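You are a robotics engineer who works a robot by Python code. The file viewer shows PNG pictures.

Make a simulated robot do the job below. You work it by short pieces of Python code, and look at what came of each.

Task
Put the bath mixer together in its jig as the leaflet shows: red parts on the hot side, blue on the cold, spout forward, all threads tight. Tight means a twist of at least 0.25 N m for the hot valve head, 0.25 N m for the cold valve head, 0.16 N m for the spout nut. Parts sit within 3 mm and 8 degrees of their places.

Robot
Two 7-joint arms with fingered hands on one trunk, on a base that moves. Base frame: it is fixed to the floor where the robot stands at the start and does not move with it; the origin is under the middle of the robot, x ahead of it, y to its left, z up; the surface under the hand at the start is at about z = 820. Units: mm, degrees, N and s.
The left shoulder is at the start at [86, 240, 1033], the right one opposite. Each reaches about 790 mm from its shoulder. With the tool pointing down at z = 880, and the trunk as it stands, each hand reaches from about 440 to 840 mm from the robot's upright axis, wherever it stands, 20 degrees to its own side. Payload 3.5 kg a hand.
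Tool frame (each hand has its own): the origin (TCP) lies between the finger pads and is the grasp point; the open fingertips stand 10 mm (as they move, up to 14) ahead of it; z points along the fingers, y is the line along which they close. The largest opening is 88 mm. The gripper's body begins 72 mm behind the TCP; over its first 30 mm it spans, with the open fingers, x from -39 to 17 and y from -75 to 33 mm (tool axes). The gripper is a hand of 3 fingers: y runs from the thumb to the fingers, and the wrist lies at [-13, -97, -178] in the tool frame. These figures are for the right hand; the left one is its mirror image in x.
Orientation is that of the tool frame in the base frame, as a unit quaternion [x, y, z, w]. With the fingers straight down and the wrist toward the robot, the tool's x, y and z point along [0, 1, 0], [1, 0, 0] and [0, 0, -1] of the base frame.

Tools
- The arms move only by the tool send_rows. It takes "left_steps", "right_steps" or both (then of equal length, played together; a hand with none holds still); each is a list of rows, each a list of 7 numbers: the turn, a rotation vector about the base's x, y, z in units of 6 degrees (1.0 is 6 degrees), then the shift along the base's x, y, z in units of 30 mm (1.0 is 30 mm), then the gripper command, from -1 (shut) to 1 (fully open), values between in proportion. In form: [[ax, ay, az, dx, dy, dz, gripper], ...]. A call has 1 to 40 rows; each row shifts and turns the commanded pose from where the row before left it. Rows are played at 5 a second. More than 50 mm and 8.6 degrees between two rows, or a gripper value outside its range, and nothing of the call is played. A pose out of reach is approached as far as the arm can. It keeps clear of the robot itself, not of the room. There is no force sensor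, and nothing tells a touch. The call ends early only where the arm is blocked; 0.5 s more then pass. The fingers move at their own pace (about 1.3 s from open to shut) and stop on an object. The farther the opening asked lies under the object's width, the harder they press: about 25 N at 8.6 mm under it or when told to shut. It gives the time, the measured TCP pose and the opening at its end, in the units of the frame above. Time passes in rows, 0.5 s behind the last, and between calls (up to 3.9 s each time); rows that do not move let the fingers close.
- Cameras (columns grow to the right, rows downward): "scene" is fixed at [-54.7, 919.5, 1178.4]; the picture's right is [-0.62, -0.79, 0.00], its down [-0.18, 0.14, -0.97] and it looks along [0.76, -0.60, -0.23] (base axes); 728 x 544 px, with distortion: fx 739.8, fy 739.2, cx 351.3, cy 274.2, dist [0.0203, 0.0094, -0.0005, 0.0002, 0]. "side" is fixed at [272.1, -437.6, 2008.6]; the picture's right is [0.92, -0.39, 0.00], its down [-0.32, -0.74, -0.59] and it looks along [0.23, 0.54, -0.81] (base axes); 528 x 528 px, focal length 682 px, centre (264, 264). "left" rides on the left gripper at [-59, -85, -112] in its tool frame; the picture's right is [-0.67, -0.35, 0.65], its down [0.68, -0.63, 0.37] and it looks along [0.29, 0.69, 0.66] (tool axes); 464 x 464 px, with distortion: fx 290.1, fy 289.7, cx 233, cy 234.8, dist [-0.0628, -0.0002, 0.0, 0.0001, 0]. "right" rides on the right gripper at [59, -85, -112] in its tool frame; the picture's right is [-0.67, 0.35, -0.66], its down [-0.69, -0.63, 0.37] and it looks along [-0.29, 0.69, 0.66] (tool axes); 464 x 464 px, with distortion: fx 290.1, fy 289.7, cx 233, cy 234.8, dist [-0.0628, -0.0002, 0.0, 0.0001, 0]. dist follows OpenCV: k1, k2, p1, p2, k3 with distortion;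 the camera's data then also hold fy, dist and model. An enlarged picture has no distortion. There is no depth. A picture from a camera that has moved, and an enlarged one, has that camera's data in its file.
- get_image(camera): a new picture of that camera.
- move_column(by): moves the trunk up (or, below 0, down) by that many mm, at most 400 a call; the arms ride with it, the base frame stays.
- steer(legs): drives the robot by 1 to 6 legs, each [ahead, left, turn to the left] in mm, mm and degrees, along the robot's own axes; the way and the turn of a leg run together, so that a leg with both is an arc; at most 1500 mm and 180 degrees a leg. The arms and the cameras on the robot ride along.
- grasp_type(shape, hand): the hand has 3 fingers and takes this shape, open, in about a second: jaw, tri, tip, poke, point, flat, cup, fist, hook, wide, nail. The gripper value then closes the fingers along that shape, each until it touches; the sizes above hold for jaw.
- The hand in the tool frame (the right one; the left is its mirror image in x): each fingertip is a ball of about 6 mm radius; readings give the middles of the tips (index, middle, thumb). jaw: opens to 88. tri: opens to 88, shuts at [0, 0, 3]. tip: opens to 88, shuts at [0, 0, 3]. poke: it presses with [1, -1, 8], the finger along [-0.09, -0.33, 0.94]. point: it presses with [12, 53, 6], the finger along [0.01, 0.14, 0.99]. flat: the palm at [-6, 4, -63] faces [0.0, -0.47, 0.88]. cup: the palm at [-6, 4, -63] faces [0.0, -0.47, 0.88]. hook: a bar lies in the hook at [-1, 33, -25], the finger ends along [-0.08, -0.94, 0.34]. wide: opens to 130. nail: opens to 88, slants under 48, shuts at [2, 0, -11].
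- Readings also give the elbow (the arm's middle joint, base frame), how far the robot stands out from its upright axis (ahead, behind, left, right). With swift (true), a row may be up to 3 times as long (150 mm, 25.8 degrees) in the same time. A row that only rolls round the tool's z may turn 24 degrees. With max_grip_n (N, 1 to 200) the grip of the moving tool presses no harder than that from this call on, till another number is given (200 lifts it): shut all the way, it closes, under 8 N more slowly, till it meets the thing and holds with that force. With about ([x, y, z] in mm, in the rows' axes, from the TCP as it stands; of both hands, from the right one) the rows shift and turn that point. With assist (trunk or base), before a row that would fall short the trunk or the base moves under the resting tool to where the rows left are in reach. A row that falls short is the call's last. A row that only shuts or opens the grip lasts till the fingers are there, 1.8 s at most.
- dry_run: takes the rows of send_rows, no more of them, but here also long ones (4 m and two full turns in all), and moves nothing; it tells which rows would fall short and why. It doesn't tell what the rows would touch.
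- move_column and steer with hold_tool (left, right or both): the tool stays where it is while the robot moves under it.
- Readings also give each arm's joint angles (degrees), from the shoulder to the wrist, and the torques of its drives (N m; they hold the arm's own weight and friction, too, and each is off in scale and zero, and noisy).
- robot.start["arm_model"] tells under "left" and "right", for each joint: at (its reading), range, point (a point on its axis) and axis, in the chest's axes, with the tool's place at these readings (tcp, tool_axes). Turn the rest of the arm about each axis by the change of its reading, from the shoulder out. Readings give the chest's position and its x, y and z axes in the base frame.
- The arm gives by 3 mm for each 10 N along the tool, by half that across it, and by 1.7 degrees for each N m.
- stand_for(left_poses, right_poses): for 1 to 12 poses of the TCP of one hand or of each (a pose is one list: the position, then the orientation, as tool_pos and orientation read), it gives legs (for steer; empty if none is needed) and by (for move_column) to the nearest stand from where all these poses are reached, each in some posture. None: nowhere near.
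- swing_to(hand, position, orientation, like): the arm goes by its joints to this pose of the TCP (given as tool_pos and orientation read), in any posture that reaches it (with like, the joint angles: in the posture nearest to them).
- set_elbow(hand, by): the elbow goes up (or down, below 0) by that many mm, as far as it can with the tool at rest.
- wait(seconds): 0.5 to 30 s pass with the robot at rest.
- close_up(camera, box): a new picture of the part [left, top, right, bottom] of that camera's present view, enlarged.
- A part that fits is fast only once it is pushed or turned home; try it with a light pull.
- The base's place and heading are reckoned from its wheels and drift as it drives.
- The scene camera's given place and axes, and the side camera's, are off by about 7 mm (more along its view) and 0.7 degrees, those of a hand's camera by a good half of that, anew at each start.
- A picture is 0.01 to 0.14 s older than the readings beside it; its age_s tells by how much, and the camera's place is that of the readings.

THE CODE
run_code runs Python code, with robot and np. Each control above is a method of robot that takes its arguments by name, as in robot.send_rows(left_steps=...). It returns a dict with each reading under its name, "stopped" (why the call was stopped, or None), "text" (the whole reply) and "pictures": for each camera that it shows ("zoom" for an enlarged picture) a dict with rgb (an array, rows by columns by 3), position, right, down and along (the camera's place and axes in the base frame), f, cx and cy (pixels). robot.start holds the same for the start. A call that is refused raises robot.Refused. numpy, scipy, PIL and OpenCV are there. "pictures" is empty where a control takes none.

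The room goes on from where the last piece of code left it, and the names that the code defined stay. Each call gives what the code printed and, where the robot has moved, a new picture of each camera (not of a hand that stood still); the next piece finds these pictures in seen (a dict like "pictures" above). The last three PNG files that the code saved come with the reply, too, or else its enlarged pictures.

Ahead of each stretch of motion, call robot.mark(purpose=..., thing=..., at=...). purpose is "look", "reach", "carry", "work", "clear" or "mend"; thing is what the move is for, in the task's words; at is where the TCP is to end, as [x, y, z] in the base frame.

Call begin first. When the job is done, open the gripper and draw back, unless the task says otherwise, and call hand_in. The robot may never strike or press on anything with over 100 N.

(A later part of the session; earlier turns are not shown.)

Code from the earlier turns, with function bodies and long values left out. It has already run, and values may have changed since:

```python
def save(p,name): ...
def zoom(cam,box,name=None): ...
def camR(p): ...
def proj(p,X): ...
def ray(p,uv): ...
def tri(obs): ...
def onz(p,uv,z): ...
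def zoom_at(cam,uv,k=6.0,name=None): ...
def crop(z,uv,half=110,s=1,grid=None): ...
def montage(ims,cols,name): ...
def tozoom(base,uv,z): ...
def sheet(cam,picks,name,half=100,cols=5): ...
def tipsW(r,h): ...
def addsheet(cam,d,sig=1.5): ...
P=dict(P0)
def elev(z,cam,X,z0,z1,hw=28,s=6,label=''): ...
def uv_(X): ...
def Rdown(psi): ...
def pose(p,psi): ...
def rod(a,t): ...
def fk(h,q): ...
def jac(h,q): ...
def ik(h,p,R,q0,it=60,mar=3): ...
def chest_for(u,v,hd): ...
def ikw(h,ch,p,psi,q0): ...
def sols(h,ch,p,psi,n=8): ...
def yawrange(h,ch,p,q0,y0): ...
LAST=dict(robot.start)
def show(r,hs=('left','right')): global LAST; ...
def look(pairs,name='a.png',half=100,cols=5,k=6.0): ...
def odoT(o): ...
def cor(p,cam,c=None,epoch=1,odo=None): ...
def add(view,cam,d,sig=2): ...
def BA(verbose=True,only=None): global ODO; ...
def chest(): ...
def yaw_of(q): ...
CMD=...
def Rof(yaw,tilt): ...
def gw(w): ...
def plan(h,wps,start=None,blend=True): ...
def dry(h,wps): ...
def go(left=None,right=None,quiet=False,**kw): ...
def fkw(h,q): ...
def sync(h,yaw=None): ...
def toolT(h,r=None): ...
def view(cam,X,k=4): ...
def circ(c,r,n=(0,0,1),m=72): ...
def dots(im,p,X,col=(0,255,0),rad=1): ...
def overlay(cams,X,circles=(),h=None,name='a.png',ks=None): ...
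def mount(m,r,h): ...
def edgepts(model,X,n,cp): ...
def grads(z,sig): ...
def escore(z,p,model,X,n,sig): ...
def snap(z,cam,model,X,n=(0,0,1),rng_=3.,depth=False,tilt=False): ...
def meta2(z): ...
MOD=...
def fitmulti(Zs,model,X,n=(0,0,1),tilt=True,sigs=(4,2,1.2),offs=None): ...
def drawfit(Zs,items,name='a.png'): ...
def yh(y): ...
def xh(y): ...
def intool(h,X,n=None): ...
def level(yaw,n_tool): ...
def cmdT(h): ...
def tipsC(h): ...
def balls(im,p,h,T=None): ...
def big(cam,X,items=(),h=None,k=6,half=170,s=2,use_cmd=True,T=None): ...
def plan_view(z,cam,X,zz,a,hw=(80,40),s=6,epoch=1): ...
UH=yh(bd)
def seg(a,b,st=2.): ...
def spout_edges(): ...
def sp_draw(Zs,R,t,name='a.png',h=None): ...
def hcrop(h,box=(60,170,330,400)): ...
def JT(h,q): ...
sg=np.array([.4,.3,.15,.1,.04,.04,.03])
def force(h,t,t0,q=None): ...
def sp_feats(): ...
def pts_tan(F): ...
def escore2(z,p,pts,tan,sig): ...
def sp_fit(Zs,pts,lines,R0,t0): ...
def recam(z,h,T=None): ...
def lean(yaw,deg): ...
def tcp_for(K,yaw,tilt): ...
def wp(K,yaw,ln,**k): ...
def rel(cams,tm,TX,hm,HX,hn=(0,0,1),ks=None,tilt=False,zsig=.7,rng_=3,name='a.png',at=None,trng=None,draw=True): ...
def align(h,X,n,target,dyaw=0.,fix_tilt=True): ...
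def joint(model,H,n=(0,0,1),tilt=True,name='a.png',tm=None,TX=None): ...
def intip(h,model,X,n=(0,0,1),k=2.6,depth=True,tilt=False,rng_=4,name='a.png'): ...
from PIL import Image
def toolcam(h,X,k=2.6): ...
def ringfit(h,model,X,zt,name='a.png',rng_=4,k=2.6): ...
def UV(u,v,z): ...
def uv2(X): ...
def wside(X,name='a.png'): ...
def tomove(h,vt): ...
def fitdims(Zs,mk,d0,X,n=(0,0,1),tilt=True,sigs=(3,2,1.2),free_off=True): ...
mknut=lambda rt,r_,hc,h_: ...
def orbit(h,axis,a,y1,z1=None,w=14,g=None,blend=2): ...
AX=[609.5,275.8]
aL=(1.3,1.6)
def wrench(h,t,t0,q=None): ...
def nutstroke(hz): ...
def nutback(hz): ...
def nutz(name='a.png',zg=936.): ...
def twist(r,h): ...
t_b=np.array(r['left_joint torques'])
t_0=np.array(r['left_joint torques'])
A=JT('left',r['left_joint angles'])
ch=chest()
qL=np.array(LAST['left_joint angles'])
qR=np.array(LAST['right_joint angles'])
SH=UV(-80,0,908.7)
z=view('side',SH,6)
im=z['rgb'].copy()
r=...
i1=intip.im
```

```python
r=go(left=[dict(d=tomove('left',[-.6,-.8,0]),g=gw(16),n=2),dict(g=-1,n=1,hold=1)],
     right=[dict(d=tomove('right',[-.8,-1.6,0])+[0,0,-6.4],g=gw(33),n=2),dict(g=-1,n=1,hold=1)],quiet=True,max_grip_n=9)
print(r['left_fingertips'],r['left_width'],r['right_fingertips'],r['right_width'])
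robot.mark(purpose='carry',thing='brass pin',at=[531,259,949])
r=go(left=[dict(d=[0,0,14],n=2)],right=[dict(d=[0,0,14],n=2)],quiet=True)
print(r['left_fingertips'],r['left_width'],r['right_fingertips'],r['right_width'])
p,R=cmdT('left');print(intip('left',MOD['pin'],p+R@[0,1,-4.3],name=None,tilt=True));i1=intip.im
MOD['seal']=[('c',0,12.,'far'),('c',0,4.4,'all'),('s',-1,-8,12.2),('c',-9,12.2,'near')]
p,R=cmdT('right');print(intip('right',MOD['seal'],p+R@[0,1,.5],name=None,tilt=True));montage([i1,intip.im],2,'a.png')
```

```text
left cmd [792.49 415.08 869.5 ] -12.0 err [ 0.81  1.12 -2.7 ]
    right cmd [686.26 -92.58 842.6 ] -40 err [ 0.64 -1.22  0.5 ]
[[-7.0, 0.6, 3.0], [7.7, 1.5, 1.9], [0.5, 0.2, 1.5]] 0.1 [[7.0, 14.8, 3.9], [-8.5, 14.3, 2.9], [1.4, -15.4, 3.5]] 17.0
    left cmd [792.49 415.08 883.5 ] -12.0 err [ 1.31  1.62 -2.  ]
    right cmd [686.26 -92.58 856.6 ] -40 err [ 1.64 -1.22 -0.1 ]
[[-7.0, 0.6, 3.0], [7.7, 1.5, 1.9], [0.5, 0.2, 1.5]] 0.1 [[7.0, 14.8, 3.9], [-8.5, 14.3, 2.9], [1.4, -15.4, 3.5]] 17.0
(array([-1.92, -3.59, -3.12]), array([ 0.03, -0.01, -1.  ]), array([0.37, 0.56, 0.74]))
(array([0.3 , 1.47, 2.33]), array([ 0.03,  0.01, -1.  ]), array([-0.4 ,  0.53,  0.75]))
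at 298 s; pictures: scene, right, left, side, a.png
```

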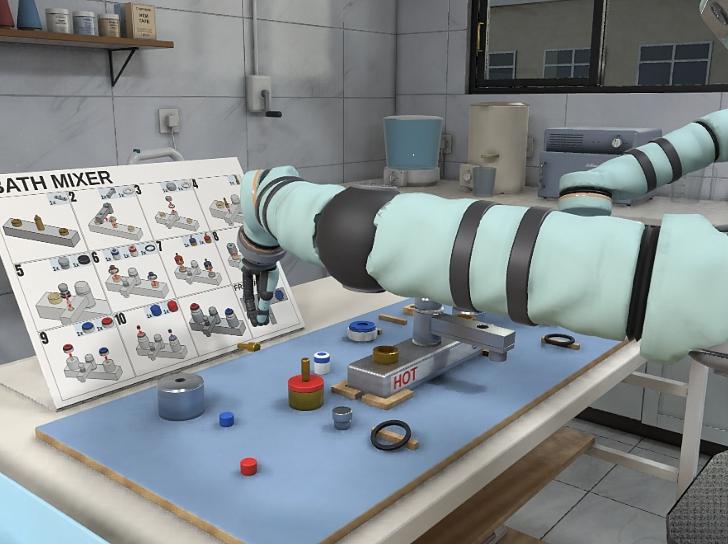

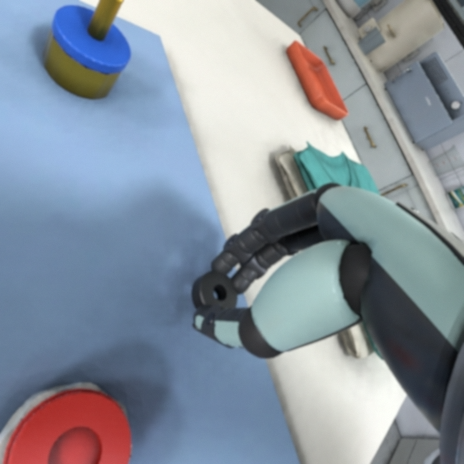

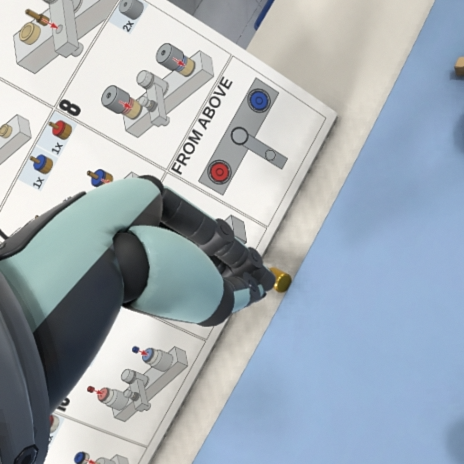

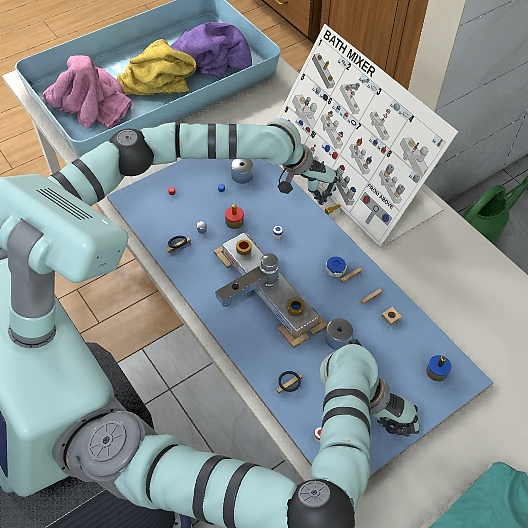

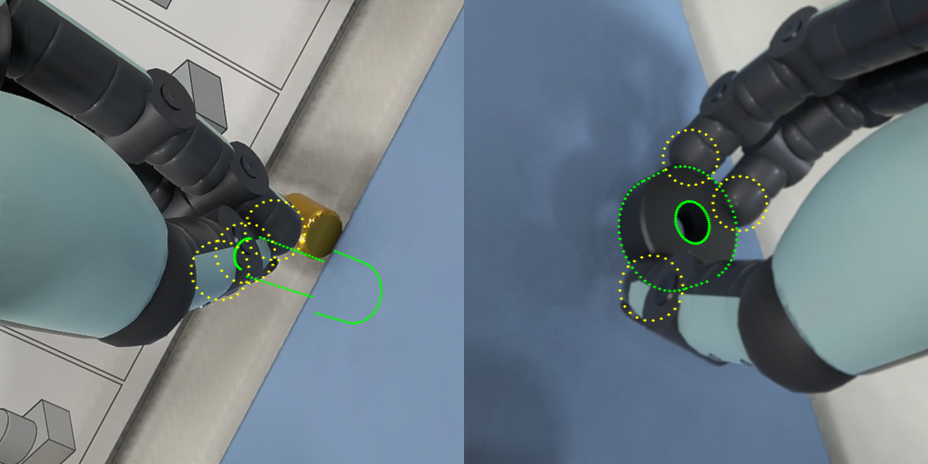

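```python
z1=robot.close_up(camera='scene',box=[200,315,300,385])['pictures']['zoom'];z2=robot.close_up(camera='side',box=[290,170,378,258])['pictures']['zoom'];z3=robot.close_up(camera='left',box=[210,200,350,340])['pictures']['zoom']
def grid(z,name,s=1,step=50,gam=1):
    im=Image.fromarray(z['rgb']);im=np.array(im.resize((int(im.width*s),int(im.height*s)),Image.BICUBIC));im=(255*(im/255.)**gam).astype(np.uint8)
    for i in range(0,im.shape[0],step): im[i,::6]=(255,255,0) if i%100 else (255,0,0)
    for i in range(0,im.shape[1],step): im[::6,i]=(255,255,0) if i%100 else (255,0,0)
    Image.fromarray(im).save(name)
grid(z1,'a.png');grid(z2,'b.png');grid(z3,'c.png')
```

```text
at 298 s; pictures: a.png, b.png, c.png
```

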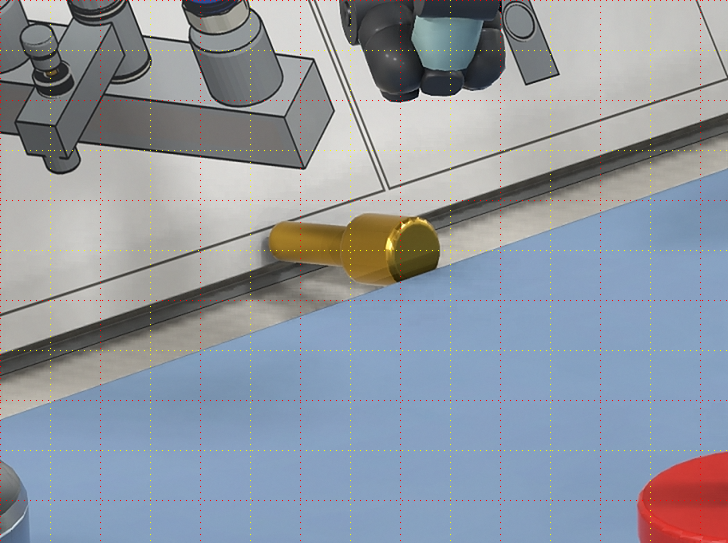

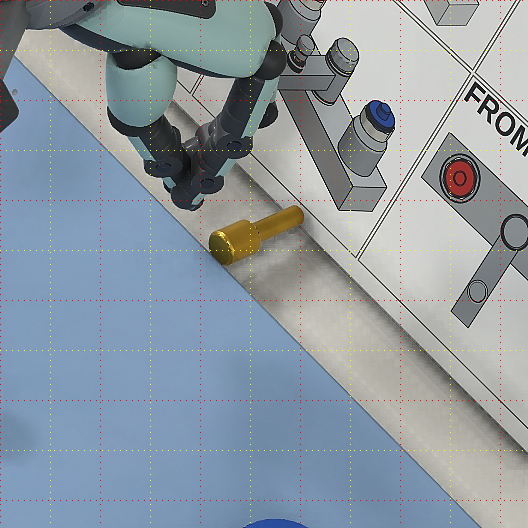

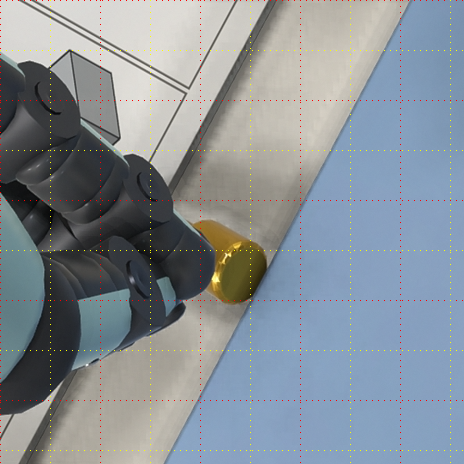

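```python
c1=cor(meta2(z1),'scene');c2=cor(meta2(z2),'side');c3=cor(meta2(z3),'left')
Bp=tri([(c1,(414,250)),(c2,(221,247))]);Tp=tri([(c1,(273,241)),(c2,(298,214))]);print(Bp,Tp)
Bp=Bp[0] if isinstance(Bp,tuple) else Bp;Tp=Tp[0] if isinstance(Tp,tuple) else Tp
print(uv2(Bp),uv2(Tp),np.linalg.norm(Bp-Tp))
for px in[(0,57),(470,527)]: print('edge',uv2(onz(c2,px,833.6)))
for px in[(0,418),(727,169)]: print('edge',uv2(onz(c1,px,833.6)))
L1=tri([(c1,(387,190)),(c2,(358,259))]);print(L1,uv2(L1[0] if isinstance(L1,tuple) else L1))
s1=robot.get_image(camera='scene')['pictures']['scene'];s2=robot.get_image(camera='side')['pictures']['side']
for a_,b_ in[((303,327),(381,246)),((238,158),(458,131)),((56,409),(269,157))]:
    X=tri([(cor(s1,'scene'),a_),(cor(s2,'side'),b_)]);print(X,uv2(X[0] if isinstance(X,tuple) else X))
```

```text
(array([812.05, 412.68, 837.1 ]), [0.1875232136704286, 0.18752321367003322]) (array([850.06, 421.74, 830.11]), [0.5681724083483072, 0.5681724083480508])
[226.7  91.4 837.1] [265.7  92.3 830.1] 39.6933245093308
edge [218.7 218.6 833.6]
edge [220.4 -59.5 833.6]
edge [222.9 196.  833.6]
edge [222.1   8.2 833.6]
(array([858.94, 390.75, 832.57]), [0.0822502533816067, 0.08225025338154915]) [267.9  60.2 832.6]
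(array([881.96, 285.86, 825.27]), [0.3897004863201389, 0.3897004863204748]) [268.5 -47.2 825.3]
(array([1023.89,  313.63, 1085.72]), [1.9069994999189759, 1.90699949991913]) [ 413.1  -49.8 1085.7]
(array([792.14, 677.65, 804.25]), [25.271843449373485, 25.27184344937368]) [262.7 354.7 804.3]
at 298 s; pictures: none, as the robot has not moved
```

```python
for px in[(165,463),(411,0)]: print('edge left',uv2(onz(c3,px,833.6)),uv2(onz(c3,px,835.6)))
print(tri([(c1,(414,250)),(c2,(221,247)),(c3,(239,272))]),tri([(c2,(221,247)),(c3,(239,272))]))
mkpin=[('c',0,3.1,'all'),('s',-2,-24,4),('s',-27,-38,7),('c',-39.5,6.0,'all')]
s3=robot.get_image(camera='left')['pictures']['left']
z1b=robot.close_up(camera='scene',box=[190,300,311,390])['pictures']['zoom']
a=np.array(Image.fromarray(z1['rgb']).crop((230,170,490,340)).resize((1040,680),Image.BICUBIC));Image.fromarray(a).save('a.png')
a=np.array(Image.fromarray(z2['rgb']).crop((170,170,350,330)).resize((900,800),Image.BICUBIC));Image.fromarray(a).save('b.png')
r=robot.get_image(camera='right');Image.fromarray(r['pictures']['right']['rgb']).save('c.png')
```

```text
edge left [223.2 133.1 833.6] [221.8 132.5 835.6]
edge left [223.4  26.5 833.6] [222.   27.2 835.6]
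(array([811.96, 412.92, 837.11]), [0.31043708342995824, 0.2519339263983513, 0.3487766441636053]) (array([812.58, 413.47, 836.23]), [0.030908410414225596, 0.030908410414159065])
at 298 s; pictures: a.png, b.png, c.png
```

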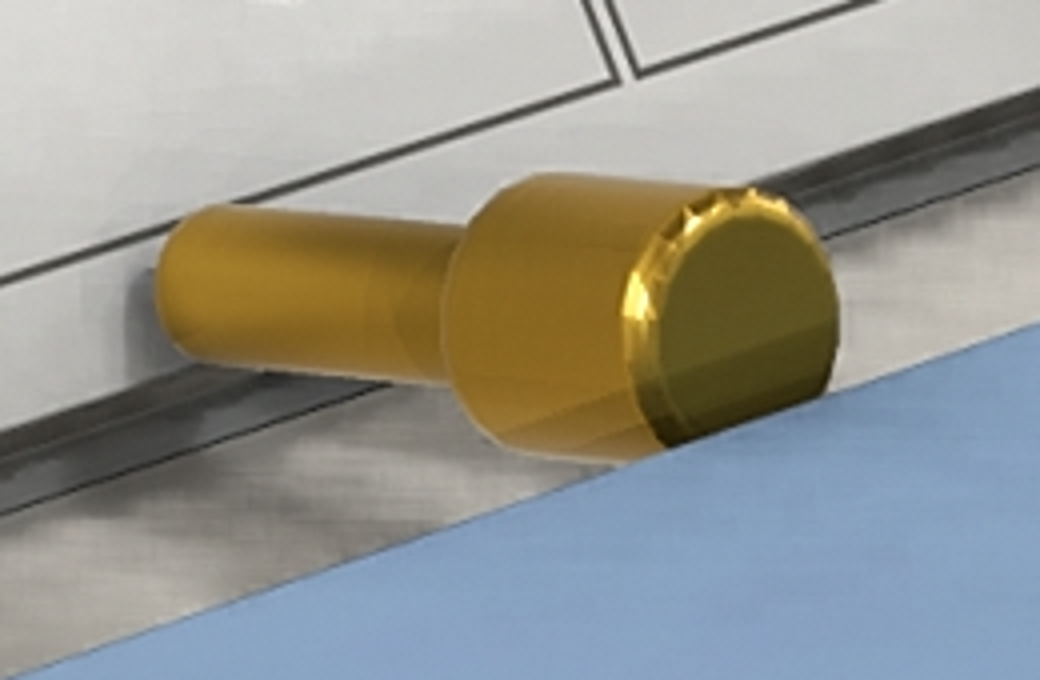

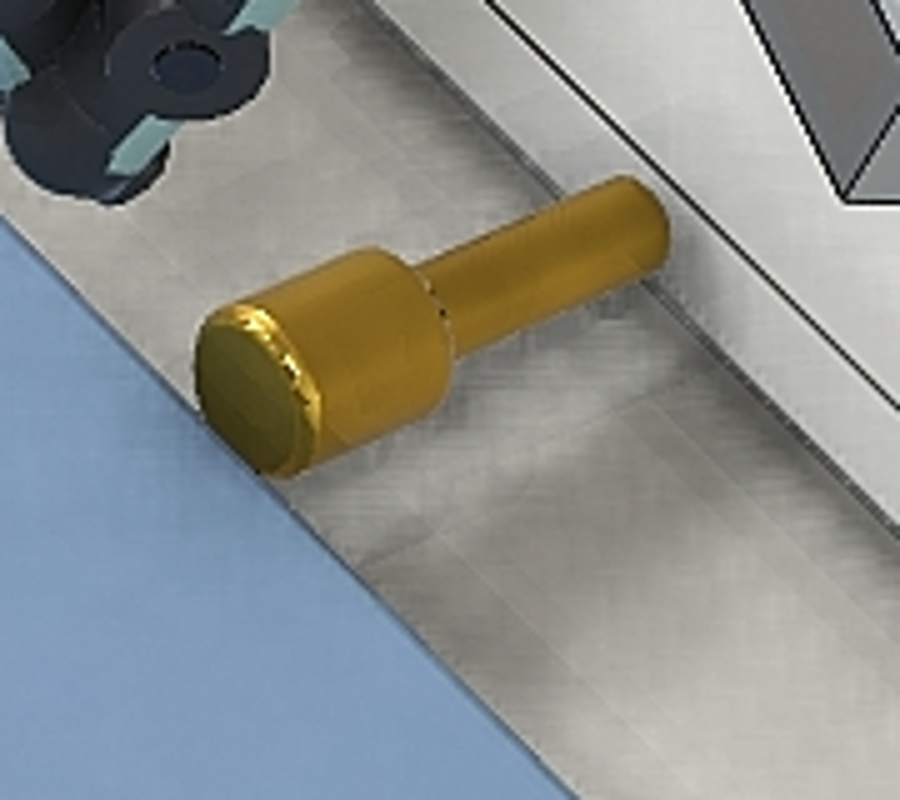

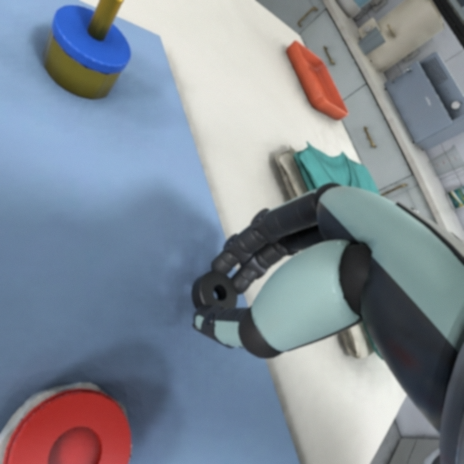

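```python
ch=chest();qL=np.array(LAST['left_joint angles']);print(qL,ch[0])
def ikp(h,p,yaw,tilt,q0,ch=None):
    ch=ch or chest();return ik(h,ch[1].T@(np.array(p)-ch[0]),ch[1].T@Rof(yaw,tilt).as_matrix(),q0)
def track(h,wps,q0,start=None,verbose=True):
    s=dict(start or CMD[h]);q=np.array(q0,float);out=[]
    for w in wps:
        e=dict(p=np.array(w.get('p',s['p']),float),yaw=w.get('yaw',s['yaw']),tilt=np.array(w.get('tilt',s['tilt']),float));okk=True
        for f in np.linspace(0,1,11)[1:]:
            q,ok=ikp(h,s['p']+(e['p']-s['p'])*f,s['yaw']+(e['yaw']-s['yaw'])*f,s['tilt']+(e['tilt']-s['tilt'])*f,q);okk&=ok
        pts=fkw(h,q)[2]
        if verbose: print(okk,ok,q.round(0),'elbow',pts[3].round(0),'wrist',pts[5].round(0))
        s=e;out.append(okk)
    return out
sP=(Tp-Bp)/np.linalg.norm(Tp-Bp);K1=Bp+9*sP
def pw(K,yaw,al,zb=3.0,**k):
    tl=-al*yh(yaw);return dict(p=np.array(K)-Rof(yaw,tl).apply([0,0,zb]),yaw=yaw,tilt=tl,**k)
for al in(-10,-20,-30,-40):
    print(al,end=' ');track('left',[pw(K1,-76.6,al)],qL)
print('mat poses')
for (u,v) in((130,130),(150,100)):
  for yw in(-77,-45,-20,10):
    print(u,v,yw);track('left',[pw(UV(u,v,841),yw,-30),pw(UV(u,v,841),yw,45),pw(SH+[0,0,8],yw,-52)],qL)
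```

```text
[104.8  38.  -78.6  49.7 105.  -61.1  28.7] [ 133.1  174.2 1039.5]
-10 False False [102.  20. -84.   5. 161. -86. -68.] elbow [ 444.  442. 1020.] wrist [724. 500. 999.]
-20 False False [102.  19. -74.   5. 151. -77. -77.] elbow [ 444.  439. 1023.] wrist [ 725.  494. 1000.]
-30 True True [ 95.  27. -54.  27. 121. -65. -74.] elbow [ 434.  490. 1008.] wrist [721. 490. 998.]
-40 True True [ 89.  36. -57.  48. 110. -49. -71.] elbow [413. 540. 989.] wrist [695. 484. 982.]
mat poses
130 130 -77
True True [ 85.  57. -63.  83. 110. -51. -48.] elbow [ 351.  631. 1011.] wrist [ 610.  507. 1004.]
False False [  97.   20.  -34.    5.  155. -161.    9.] elbow [ 441.  460. 1018.] wrist [717. 527. 972.]
False True [  40.  -15.  -17.  138.   53. -131.  -26.] elbow [267. 335. 773.] wrist [ 378.  323. 1038.]
130 130 -45
True True [ 99.  58. -85.  94.  71. -49.  22.] elbow [ 366.  618. 1066.] wrist [ 585.  442. 1004.]
False False [  95.   26.  -53.    5.  161. -117.   -5.] elbow [ 435.  486. 1006.] wrist [701. 582. 960.]
False False [ 128.  -20. -100.    5.  124. -114.   27.] elbow [ 378.  221. 1067.] wrist [ 616.   63. 1096.]
130 130 -20
True True [108.  50. -94.  92.  69. -69.  60.] elbow [ 393.  579. 1089.] wrist [ 591.  389. 1004.]
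True True [ 85.  47. -63.  49. 155. -70.   4.] elbow [380. 595. 992.] wrist [665. 592. 960.]
True True [ 148.   20. -111.  118.  103. -104.  112.] elbow [ 380.  370. 1240.] wrist [ 394.  166. 1038.]
130 130 10
True True [ 115.   37. -103.   78.   87.  -89.   89.] elbow [ 424.  511. 1105.] wrist [ 628.  335. 1004.]
True True [ 85.  63. -76.  84. 108. -26.  51.] elbow [ 330.  651. 1024.] wrist [590. 548. 960.]
True True [ 147.   10. -113.   95.  134. -118.  122.] elbow [ 385.  323. 1216.] wrist [ 459.  110. 1038.]
150 100 -77
True True [ 87.  50. -63.  75. 110. -53. -48.] elbow [ 376.  604. 1008.] wrist [ 636.  481. 1004.]
False False [  89.   22.  -26.   25.  161. -161.   23.] elbow [431. 481. 981.] wrist [718. 499. 972.]
False False [ 122.   -5.   -0.    5.   71. -114.  -34.] elbow [ 420.  307. 1117.] wrist [ 691.  217. 1149.]
150 100 -45
True True [101.  51. -85.  86.  73. -49.  20.] elbow [ 389.  590. 1062.] wrist [ 611.  417. 1004.]
False False [  95.   25.  -58.    8.  161. -110.   -6.] elbow [ 436.  478. 1003.] wrist [709. 555. 960.]
False False [ 127.  -20.  -80.    5.  105. -116.   28.] elbow [ 377.  219. 1072.] wrist [ 616.   62. 1096.]
150 100 -20
True True [109.  43. -95.  83.  71. -67.  58.] elbow [ 412.  548. 1085.] wrist [ 617.  363. 1004.]
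True True [ 88.  39. -60.  37. 152. -74.   4.] elbow [405. 554. 989.] wrist [691. 567. 960.]
True True [ 147.   20. -110.  118.  103. -105.  112.] elbow [ 384.  374. 1236.] wrist [ 394.  166. 1038.]
150 100 10
True True [ 114.   30. -103.   67.   89.  -88.   85.] elbow [ 436.  476. 1092.] wrist [ 654.  310. 1004.]
True True [ 87.  57. -74.  78. 106. -28.  53.] elbow [ 354.  629. 1014.] wrist [616. 523. 960.]
True True [ 147.   10. -113.   95.  134. -118.  122.] elbow [ 385.  323. 1215.] wrist [ 459.  110. 1038.]
at 298 s; pictures: none, as the robot has not moved
```

```python
Y1=-76.6;A1=-34
K2=UV(170,140,841.2)
track('left',[pw(K1,Y1,A1),pw(K2,-10,A1+3),pw(K2,-10,45),pw(K2+[0,0,90],-15,10),pw(SH+[0,0,8],-30,-52)],qL)
robot.mark(purpose='mend',thing='brass pin',at=K1.round().tolist())
r=robot.grasp_type(shape='tip',hand='left');CMD['left']['g']=1
r=go(left=[pw(K1+[0,0,34]-12*UH,Y1,A1,g=gw(28),n=9,via=1),pw(K1+[0,0,14]-2*UH,Y1,A1,n=2)],quiet=True,max_grip_n=200)
print(r['left_fingertips'],r['left_joint angles'],(tipsW(LAST,'left')))
MOD['pinl']=[('c',0,3.1,'far'),('s',-2,-24,4),('s',-27,-38,7),('c',-39.5,5.9,'all')]
Zs={'left':recam(view('left',K1,2.4),'left'),'scene':view('scene',K1,6),'side':view('side',K1,6)}
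ims=[]
for c,z in Zs.items():
    pc=cor(meta2(z),c);im=z['rgb'].copy();dots(im,pc,edgepts(MOD['pinl'],Tp,sP,pc['position'])[0],rad=.7);balls(im,pc,'left');ims.append(im[:,100:628] if c=='scene' else im)
montage(ims,3,'a.png')
```

```text
True True [ 92.  31. -55.  38. 116. -58. -72.] elbow [424. 516. 998.] wrist [710. 488. 992.]
True True [102.  43. -86.  77.  70. -77.  60.] elbow [ 411.  554. 1057.] wrist [ 637.  384. 1003.]
True True [ 83.  42. -51.  41. 140. -69.  10.] elbow [389. 578. 977.] wrist [675. 600. 960.]
True True [101.  51. -67.  62. 115. -70.  27.] elbow [ 389.  589. 1071.] wrist [ 664.  516. 1107.]
True True [ 131.   28.  -97.  125.   95. -121.  109.] elbow [ 417.  438. 1179.] wrist [ 380.  191. 1038.]
    left cmd [817.08 413.93 852.  ] -76.6 err [ 0.12  1.47 -2.2 ]
[[0.4, 19.3, 3.0], [7.0, -3.5, -39.1], [0.3, -19.3, 1.9]] [92.0, 32.5, -53.6, 40.5, 114.2, -60.0, -69.0] [[823.55 397.06 847.54]
 [800.95 415.21 886.21]
 [814.07 434.49 848.37]]
at 301 s; pictures: scene, left, side, a.png
```

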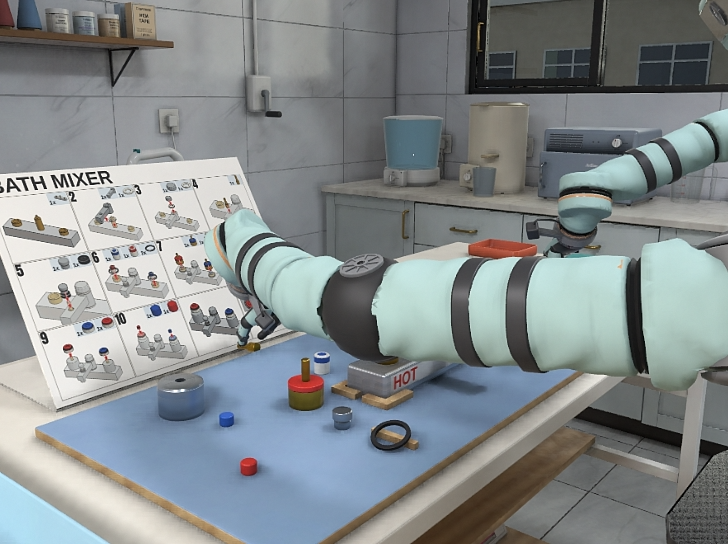

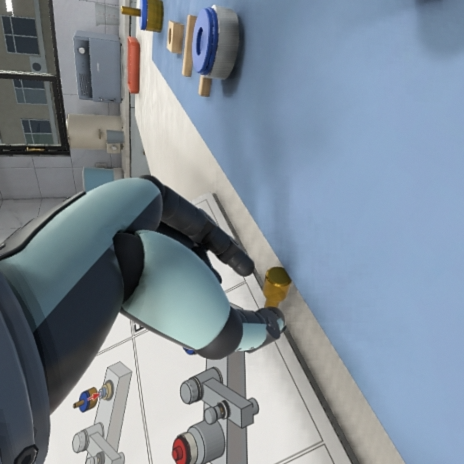

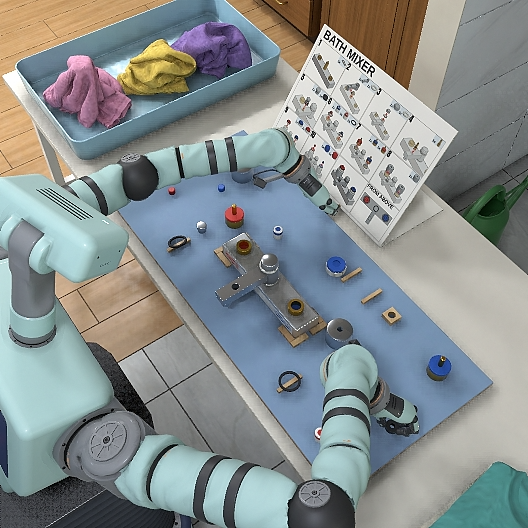

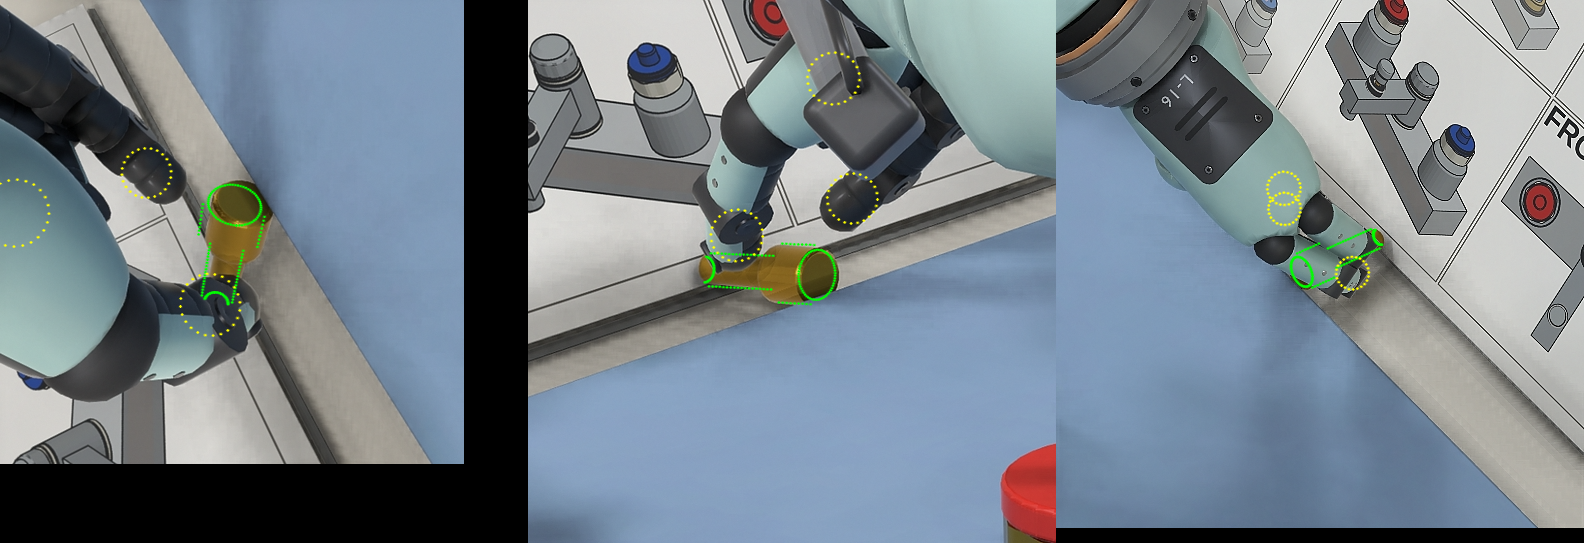

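```python
Yt,nt,v=intip('left',MOD['pinl'],Tp,n=sP,name='a.png',k=3);Kt_=Yt-30.5*nt;print(Yt,nt,Kt_,v)
p,R=cmdT('left');print('by cmd',p+R@Kt_,K1, 'K1 in tool by cmd',R.T@(K1-p));p,R=toolT('left');print('K1 in tool by reading',R.T@(K1-p))
z1=robot.close_up(camera='scene',box=[220,315,290,365])['pictures']['zoom'];grid(z1,'b.png',gam=.7);c1=cor(meta2(z1),'scene')
print(proj(c1,tipsW(LAST,'left')),proj(c1,Bp))
```

```text
[17.77  6.84 43.05] [ 0.72 -0.    0.69] [-4.22  6.95 21.93] [0.39 0.45 0.8 ]
by cmd [827.22 409.19 831.46] [820.67 414.73 835.52] K1 in tool by cmd [-6.17  0.05 15.72]
K1 in tool by reading [-5.24  1.43 13.68]
[[434.31 228.17]
 [399.02  18.5 ]
 [231.53 293.03]] [[382.16 344.28]]
at 301 s; pictures: a.png, b.png
```

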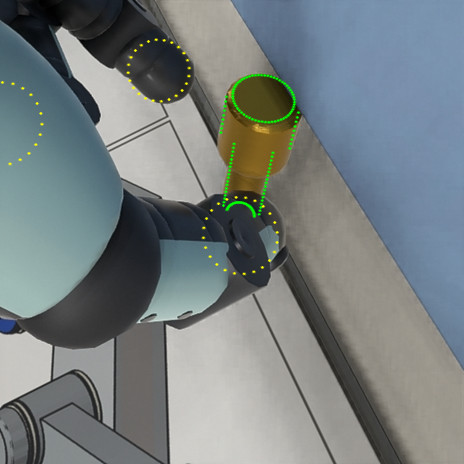

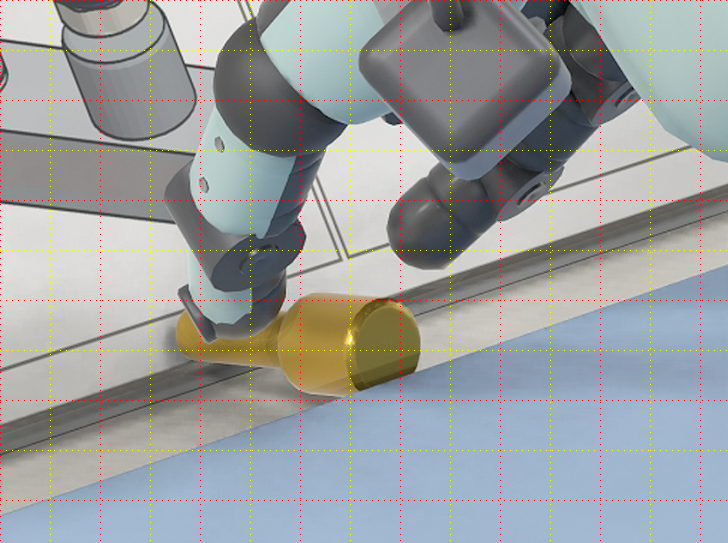

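```python
tw=tipsW(LAST,'left');mid=(tw[0]+tw[2])/2;dd=K1-mid;print(dd)
r=go(left=[dict(d=dd,g=gw(23),n=2)],quiet=True)
tw=tipsW(LAST,'left');print((tw[0]+tw[2])/2-K1,r['left_fingertips'])
z1=robot.close_up(camera='scene',box=[220,315,290,365])['pictures']['zoom'];c1=cor(meta2(z1),'scene')
dots(z1['rgb'],c1,np.array([K1+t*yh(Y1) for t in range(-20,21,2)]),(0,255,0),1.5);grid(z1,'b.png',gam=.7)
print(proj(c1,tw))
z,pc=toolcam('left',K1,3);p,R=toolT('left')
print(proj(pc,np.array(r['left_fingertips'])),proj(pc,R.T@(Bp-p)));grid(z,'a.png',s=2,step=50,gam=.7)
```

```text
[  1.86  -1.04 -12.44]
    left cmd [818.95 412.88 839.56] -76.6 err [ 0.75  1.52 -2.76]
[-0.26  0.35 -0.98] [[-1.0, 14.1, 2.0], [7.7, -3.4, -39.5], [-0.1, -15.1, 2.7]]
[[415.3  323.5 ]
 [396.82 100.52]
 [254.25 376.89]]
[[211.9  163.51]
 [ 35.09 205.99]
 [276.34 295.17]] [[239.99 191.8 ]]
at 302 s; pictures: scene, left, side, b.png, a.png
```

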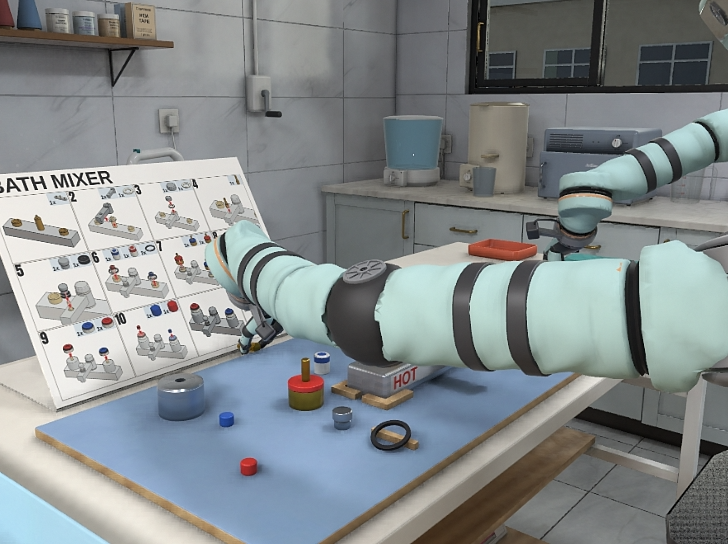

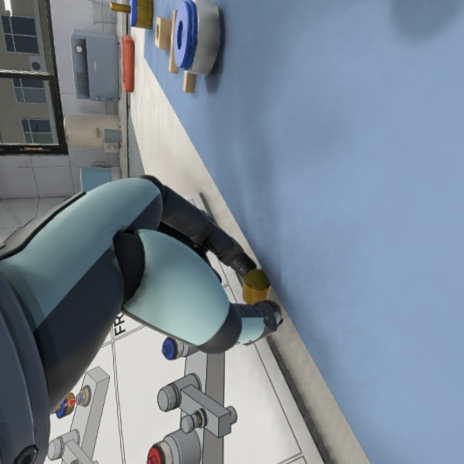

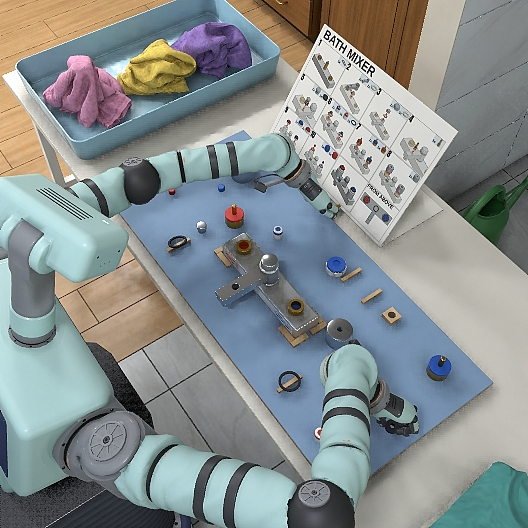

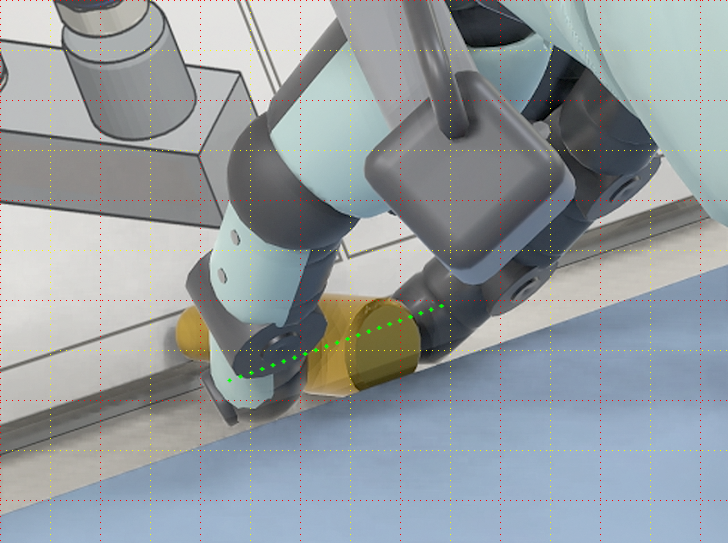

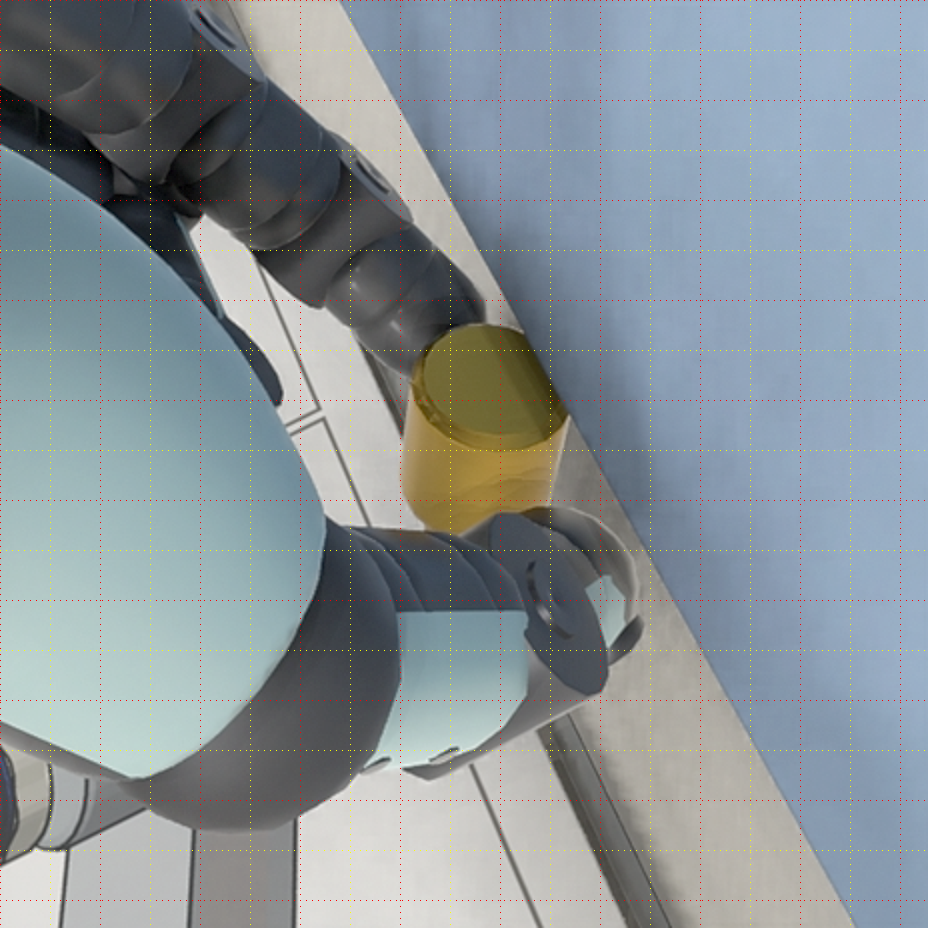

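```python
r=go(left=[dict(d=[0,0,.5],n=1),dict(g=-1,n=1,hold=3)],quiet=True,max_grip_n=4)
print(r['left_width'],r['left_fingertips'])
if 6<r['left_width']<14.5:
    r=go(left=[dict(d=[0,0,7],n=1),dict(d=np.array([0,0,8])-8*UH,n=1),dict(d=np.array([0,0,1])-26*UH,n=2)],quiet=True)
    print(r['left_width'],r['left_fingertips'])
tw=tipsW(LAST,'left');mid=(tw[0]+tw[2])/2
ims=[view(c,mid,k)['rgb'] for c,k in(('left',2.6),('scene',6),('side',6))];ims[1]=ims[1][:,100:628];montage(ims,3,'a.png')
```

```text
left cmd [818.95 412.88 840.06] -76.6 err [ 1.65  2.02 -2.76]
8.9 [[0.5, 9.6, 3.9], [6.8, -2.8, -44.7], [-0.4, -12.0, 1.8]]
    left cmd [785.7  405.76 856.06] -76.6 err [ 0.3   1.04 -3.26]
8.9 [[0.5, 9.6, 3.9], [7.5, -2.3, -45.6], [-0.4, -12.0, 1.8]]
at 306 s; pictures: scene, left, side, a.png
```

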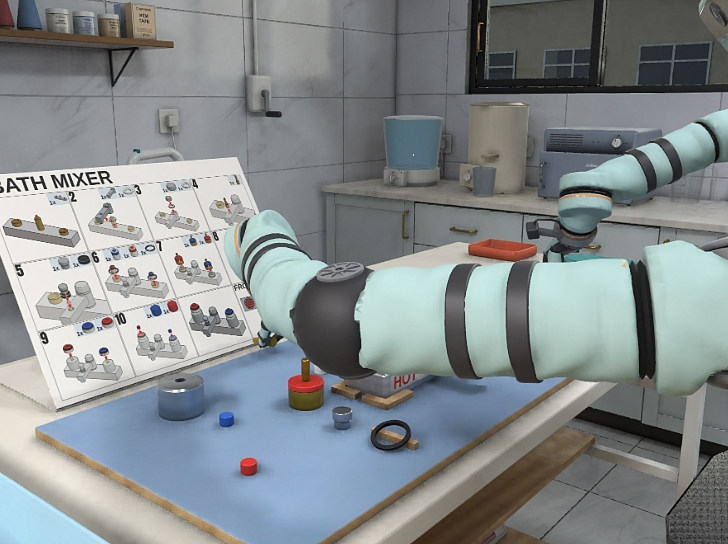

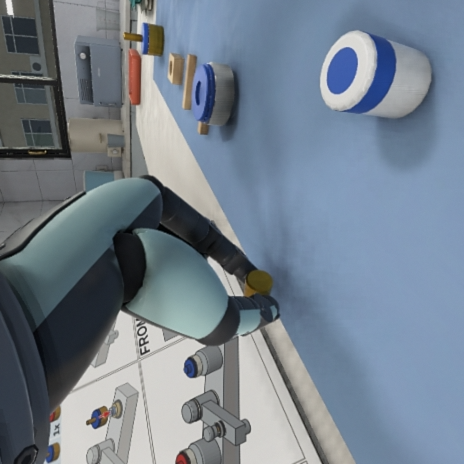

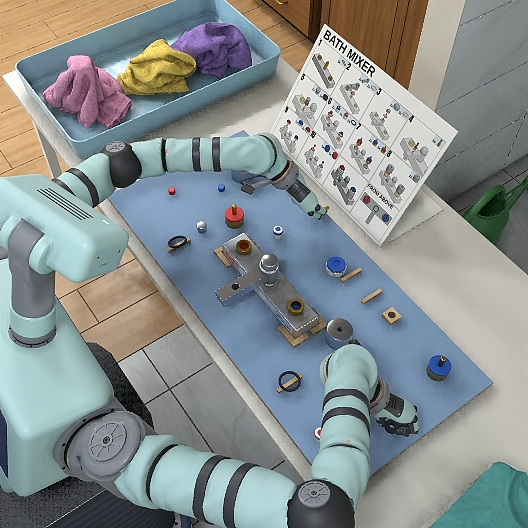

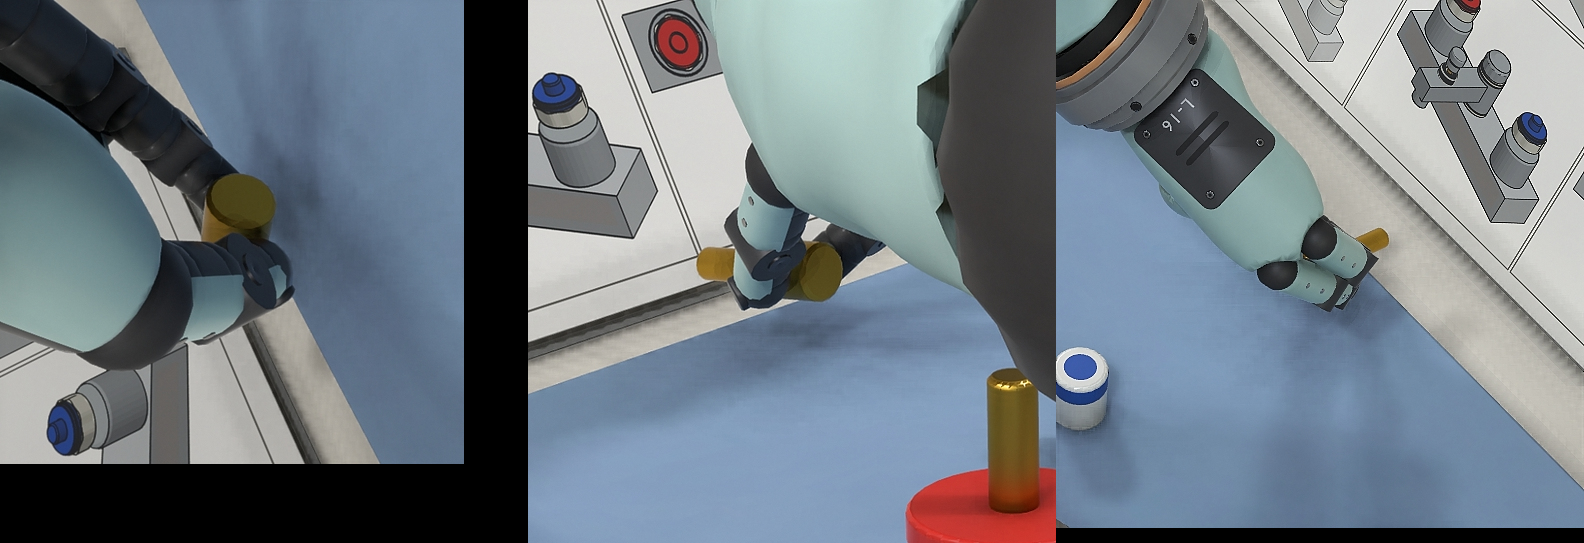

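```python
robot.mark(purpose='mend',thing='brass pin',at=K2.round().tolist())
r=go(left=[pw(K2+[4,-4,24],-12,-32,n=8,via=1),pw(K2+[0,0,6],-10,-31,n=2)],quiet=True)
tw=tipsW(LAST,'left');mid=(tw[0]+tw[2])/2;print(r['left_width'],r['left_fingertips'],mid,r['left_joint angles']);free=np.array(r['left_joint torques'])
ims=[view(c,mid,k)['rgb'] for c,k in(('left',2.6),('scene',6),('side',6))];ims[1]=ims[1][:,100:628];montage(ims,3,'a.png')
```

```text
left cmd [746.19 446.77 849.77] -10 err [ 0.91  0.63 -2.17]
7.4 [[0.5, 9.6, 3.9], [7.5, -2.3, -45.6], [-0.7, -12.0, 3.0]] [746.22 449.28 844.59] [100.9, 43.3, -81.6, 77.7, 69.8, -80.0, 58.4]
at 308 s; pictures: scene, left, side, a.png
```

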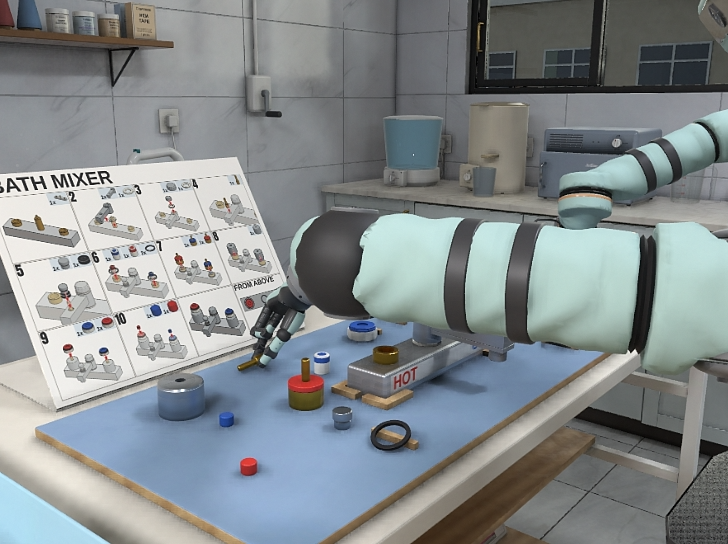

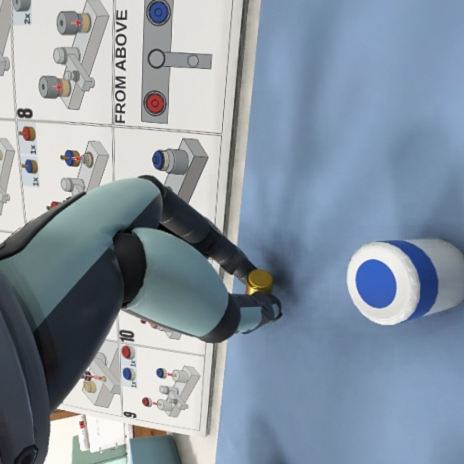

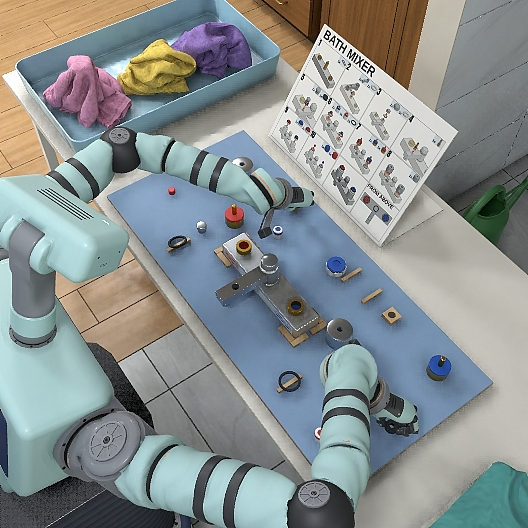

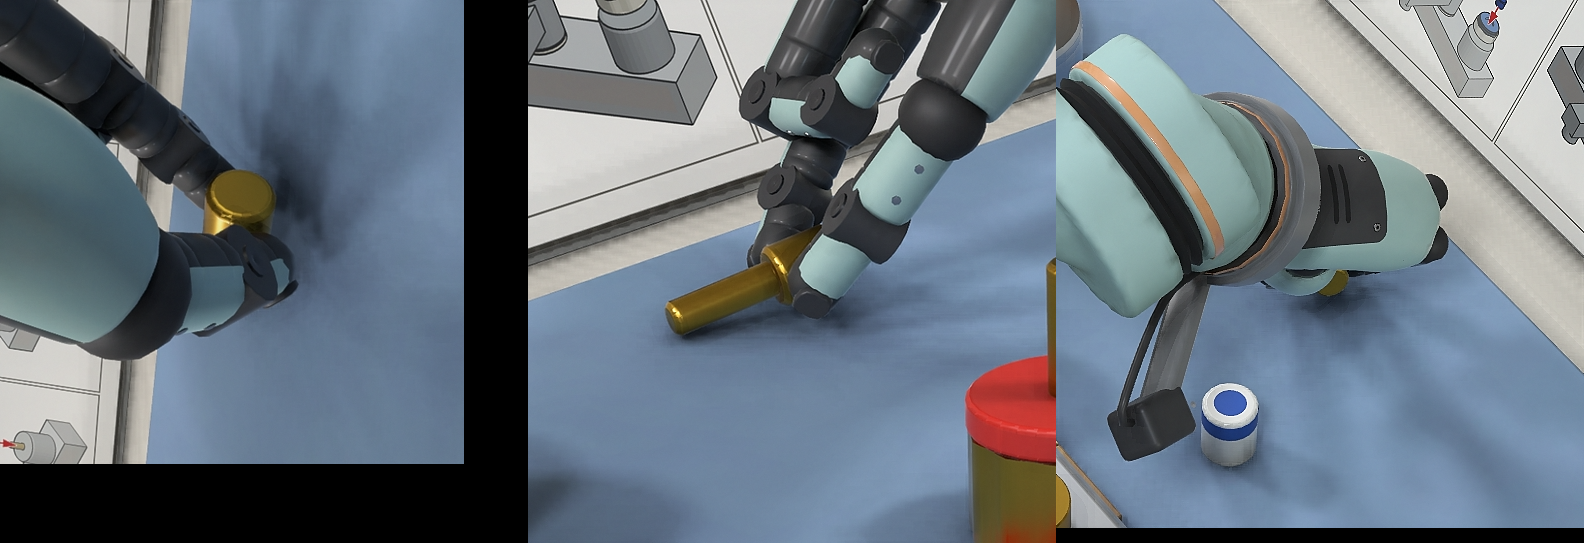

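```python
r=go(left=[dict(d=[0,0,-3.0],n=2,hold=1),dict(g=gw(27),n=2,hold=1)],quiet=True)
tw=tipsW(LAST,'left');mid=(tw[0]+tw[2])/2;print(mid,force('left',r['left_joint torques'],free))
z=view('scene',mid,6);Image.fromarray(z['rgb']).save('b.png')
Kc=K2+[0,0,6.5]
r=go(left=[pw(Kc,-10,a_,n=1) for a_ in np.linspace(-31,45,11)[1:]],quiet=True)
tw=tipsW(LAST,'left');mid=(tw[0]+tw[2])/2;print(r['left_width'],r['left_fingertips'],mid,r['left_joint angles']);free=np.array(r['left_joint torques'])
Zs={'left':recam(view('left',mid,2.6),'left'),'scene':view('scene',mid,6),'side':view('side',mid,6)}
ims=[z['rgb'] for z in Zs.values()];ims[1]=ims[1][:,100:628];montage(ims,3,'a.png')
```

```text
left cmd [746.19 446.77 846.77] -10 err [ 0.71  0.73 -2.47]
[746.3  448.66 842.29] [ 0.64  0.28 -0.92]
    left cmd [746.83 450.38 849.82] -10 err [ 0.87  1.42 -2.22]
28.0 [[0.2, 18.5, 2.8], [7.0, -3.0, -40.6], [-0.5, -20.1, 1.7]] [746.62 450.27 846.11] [82.3, 41.7, -46.1, 41.7, 135.9, -70.9, 12.1]
at 313 s; pictures: scene, left, side, b.png, a.png
```

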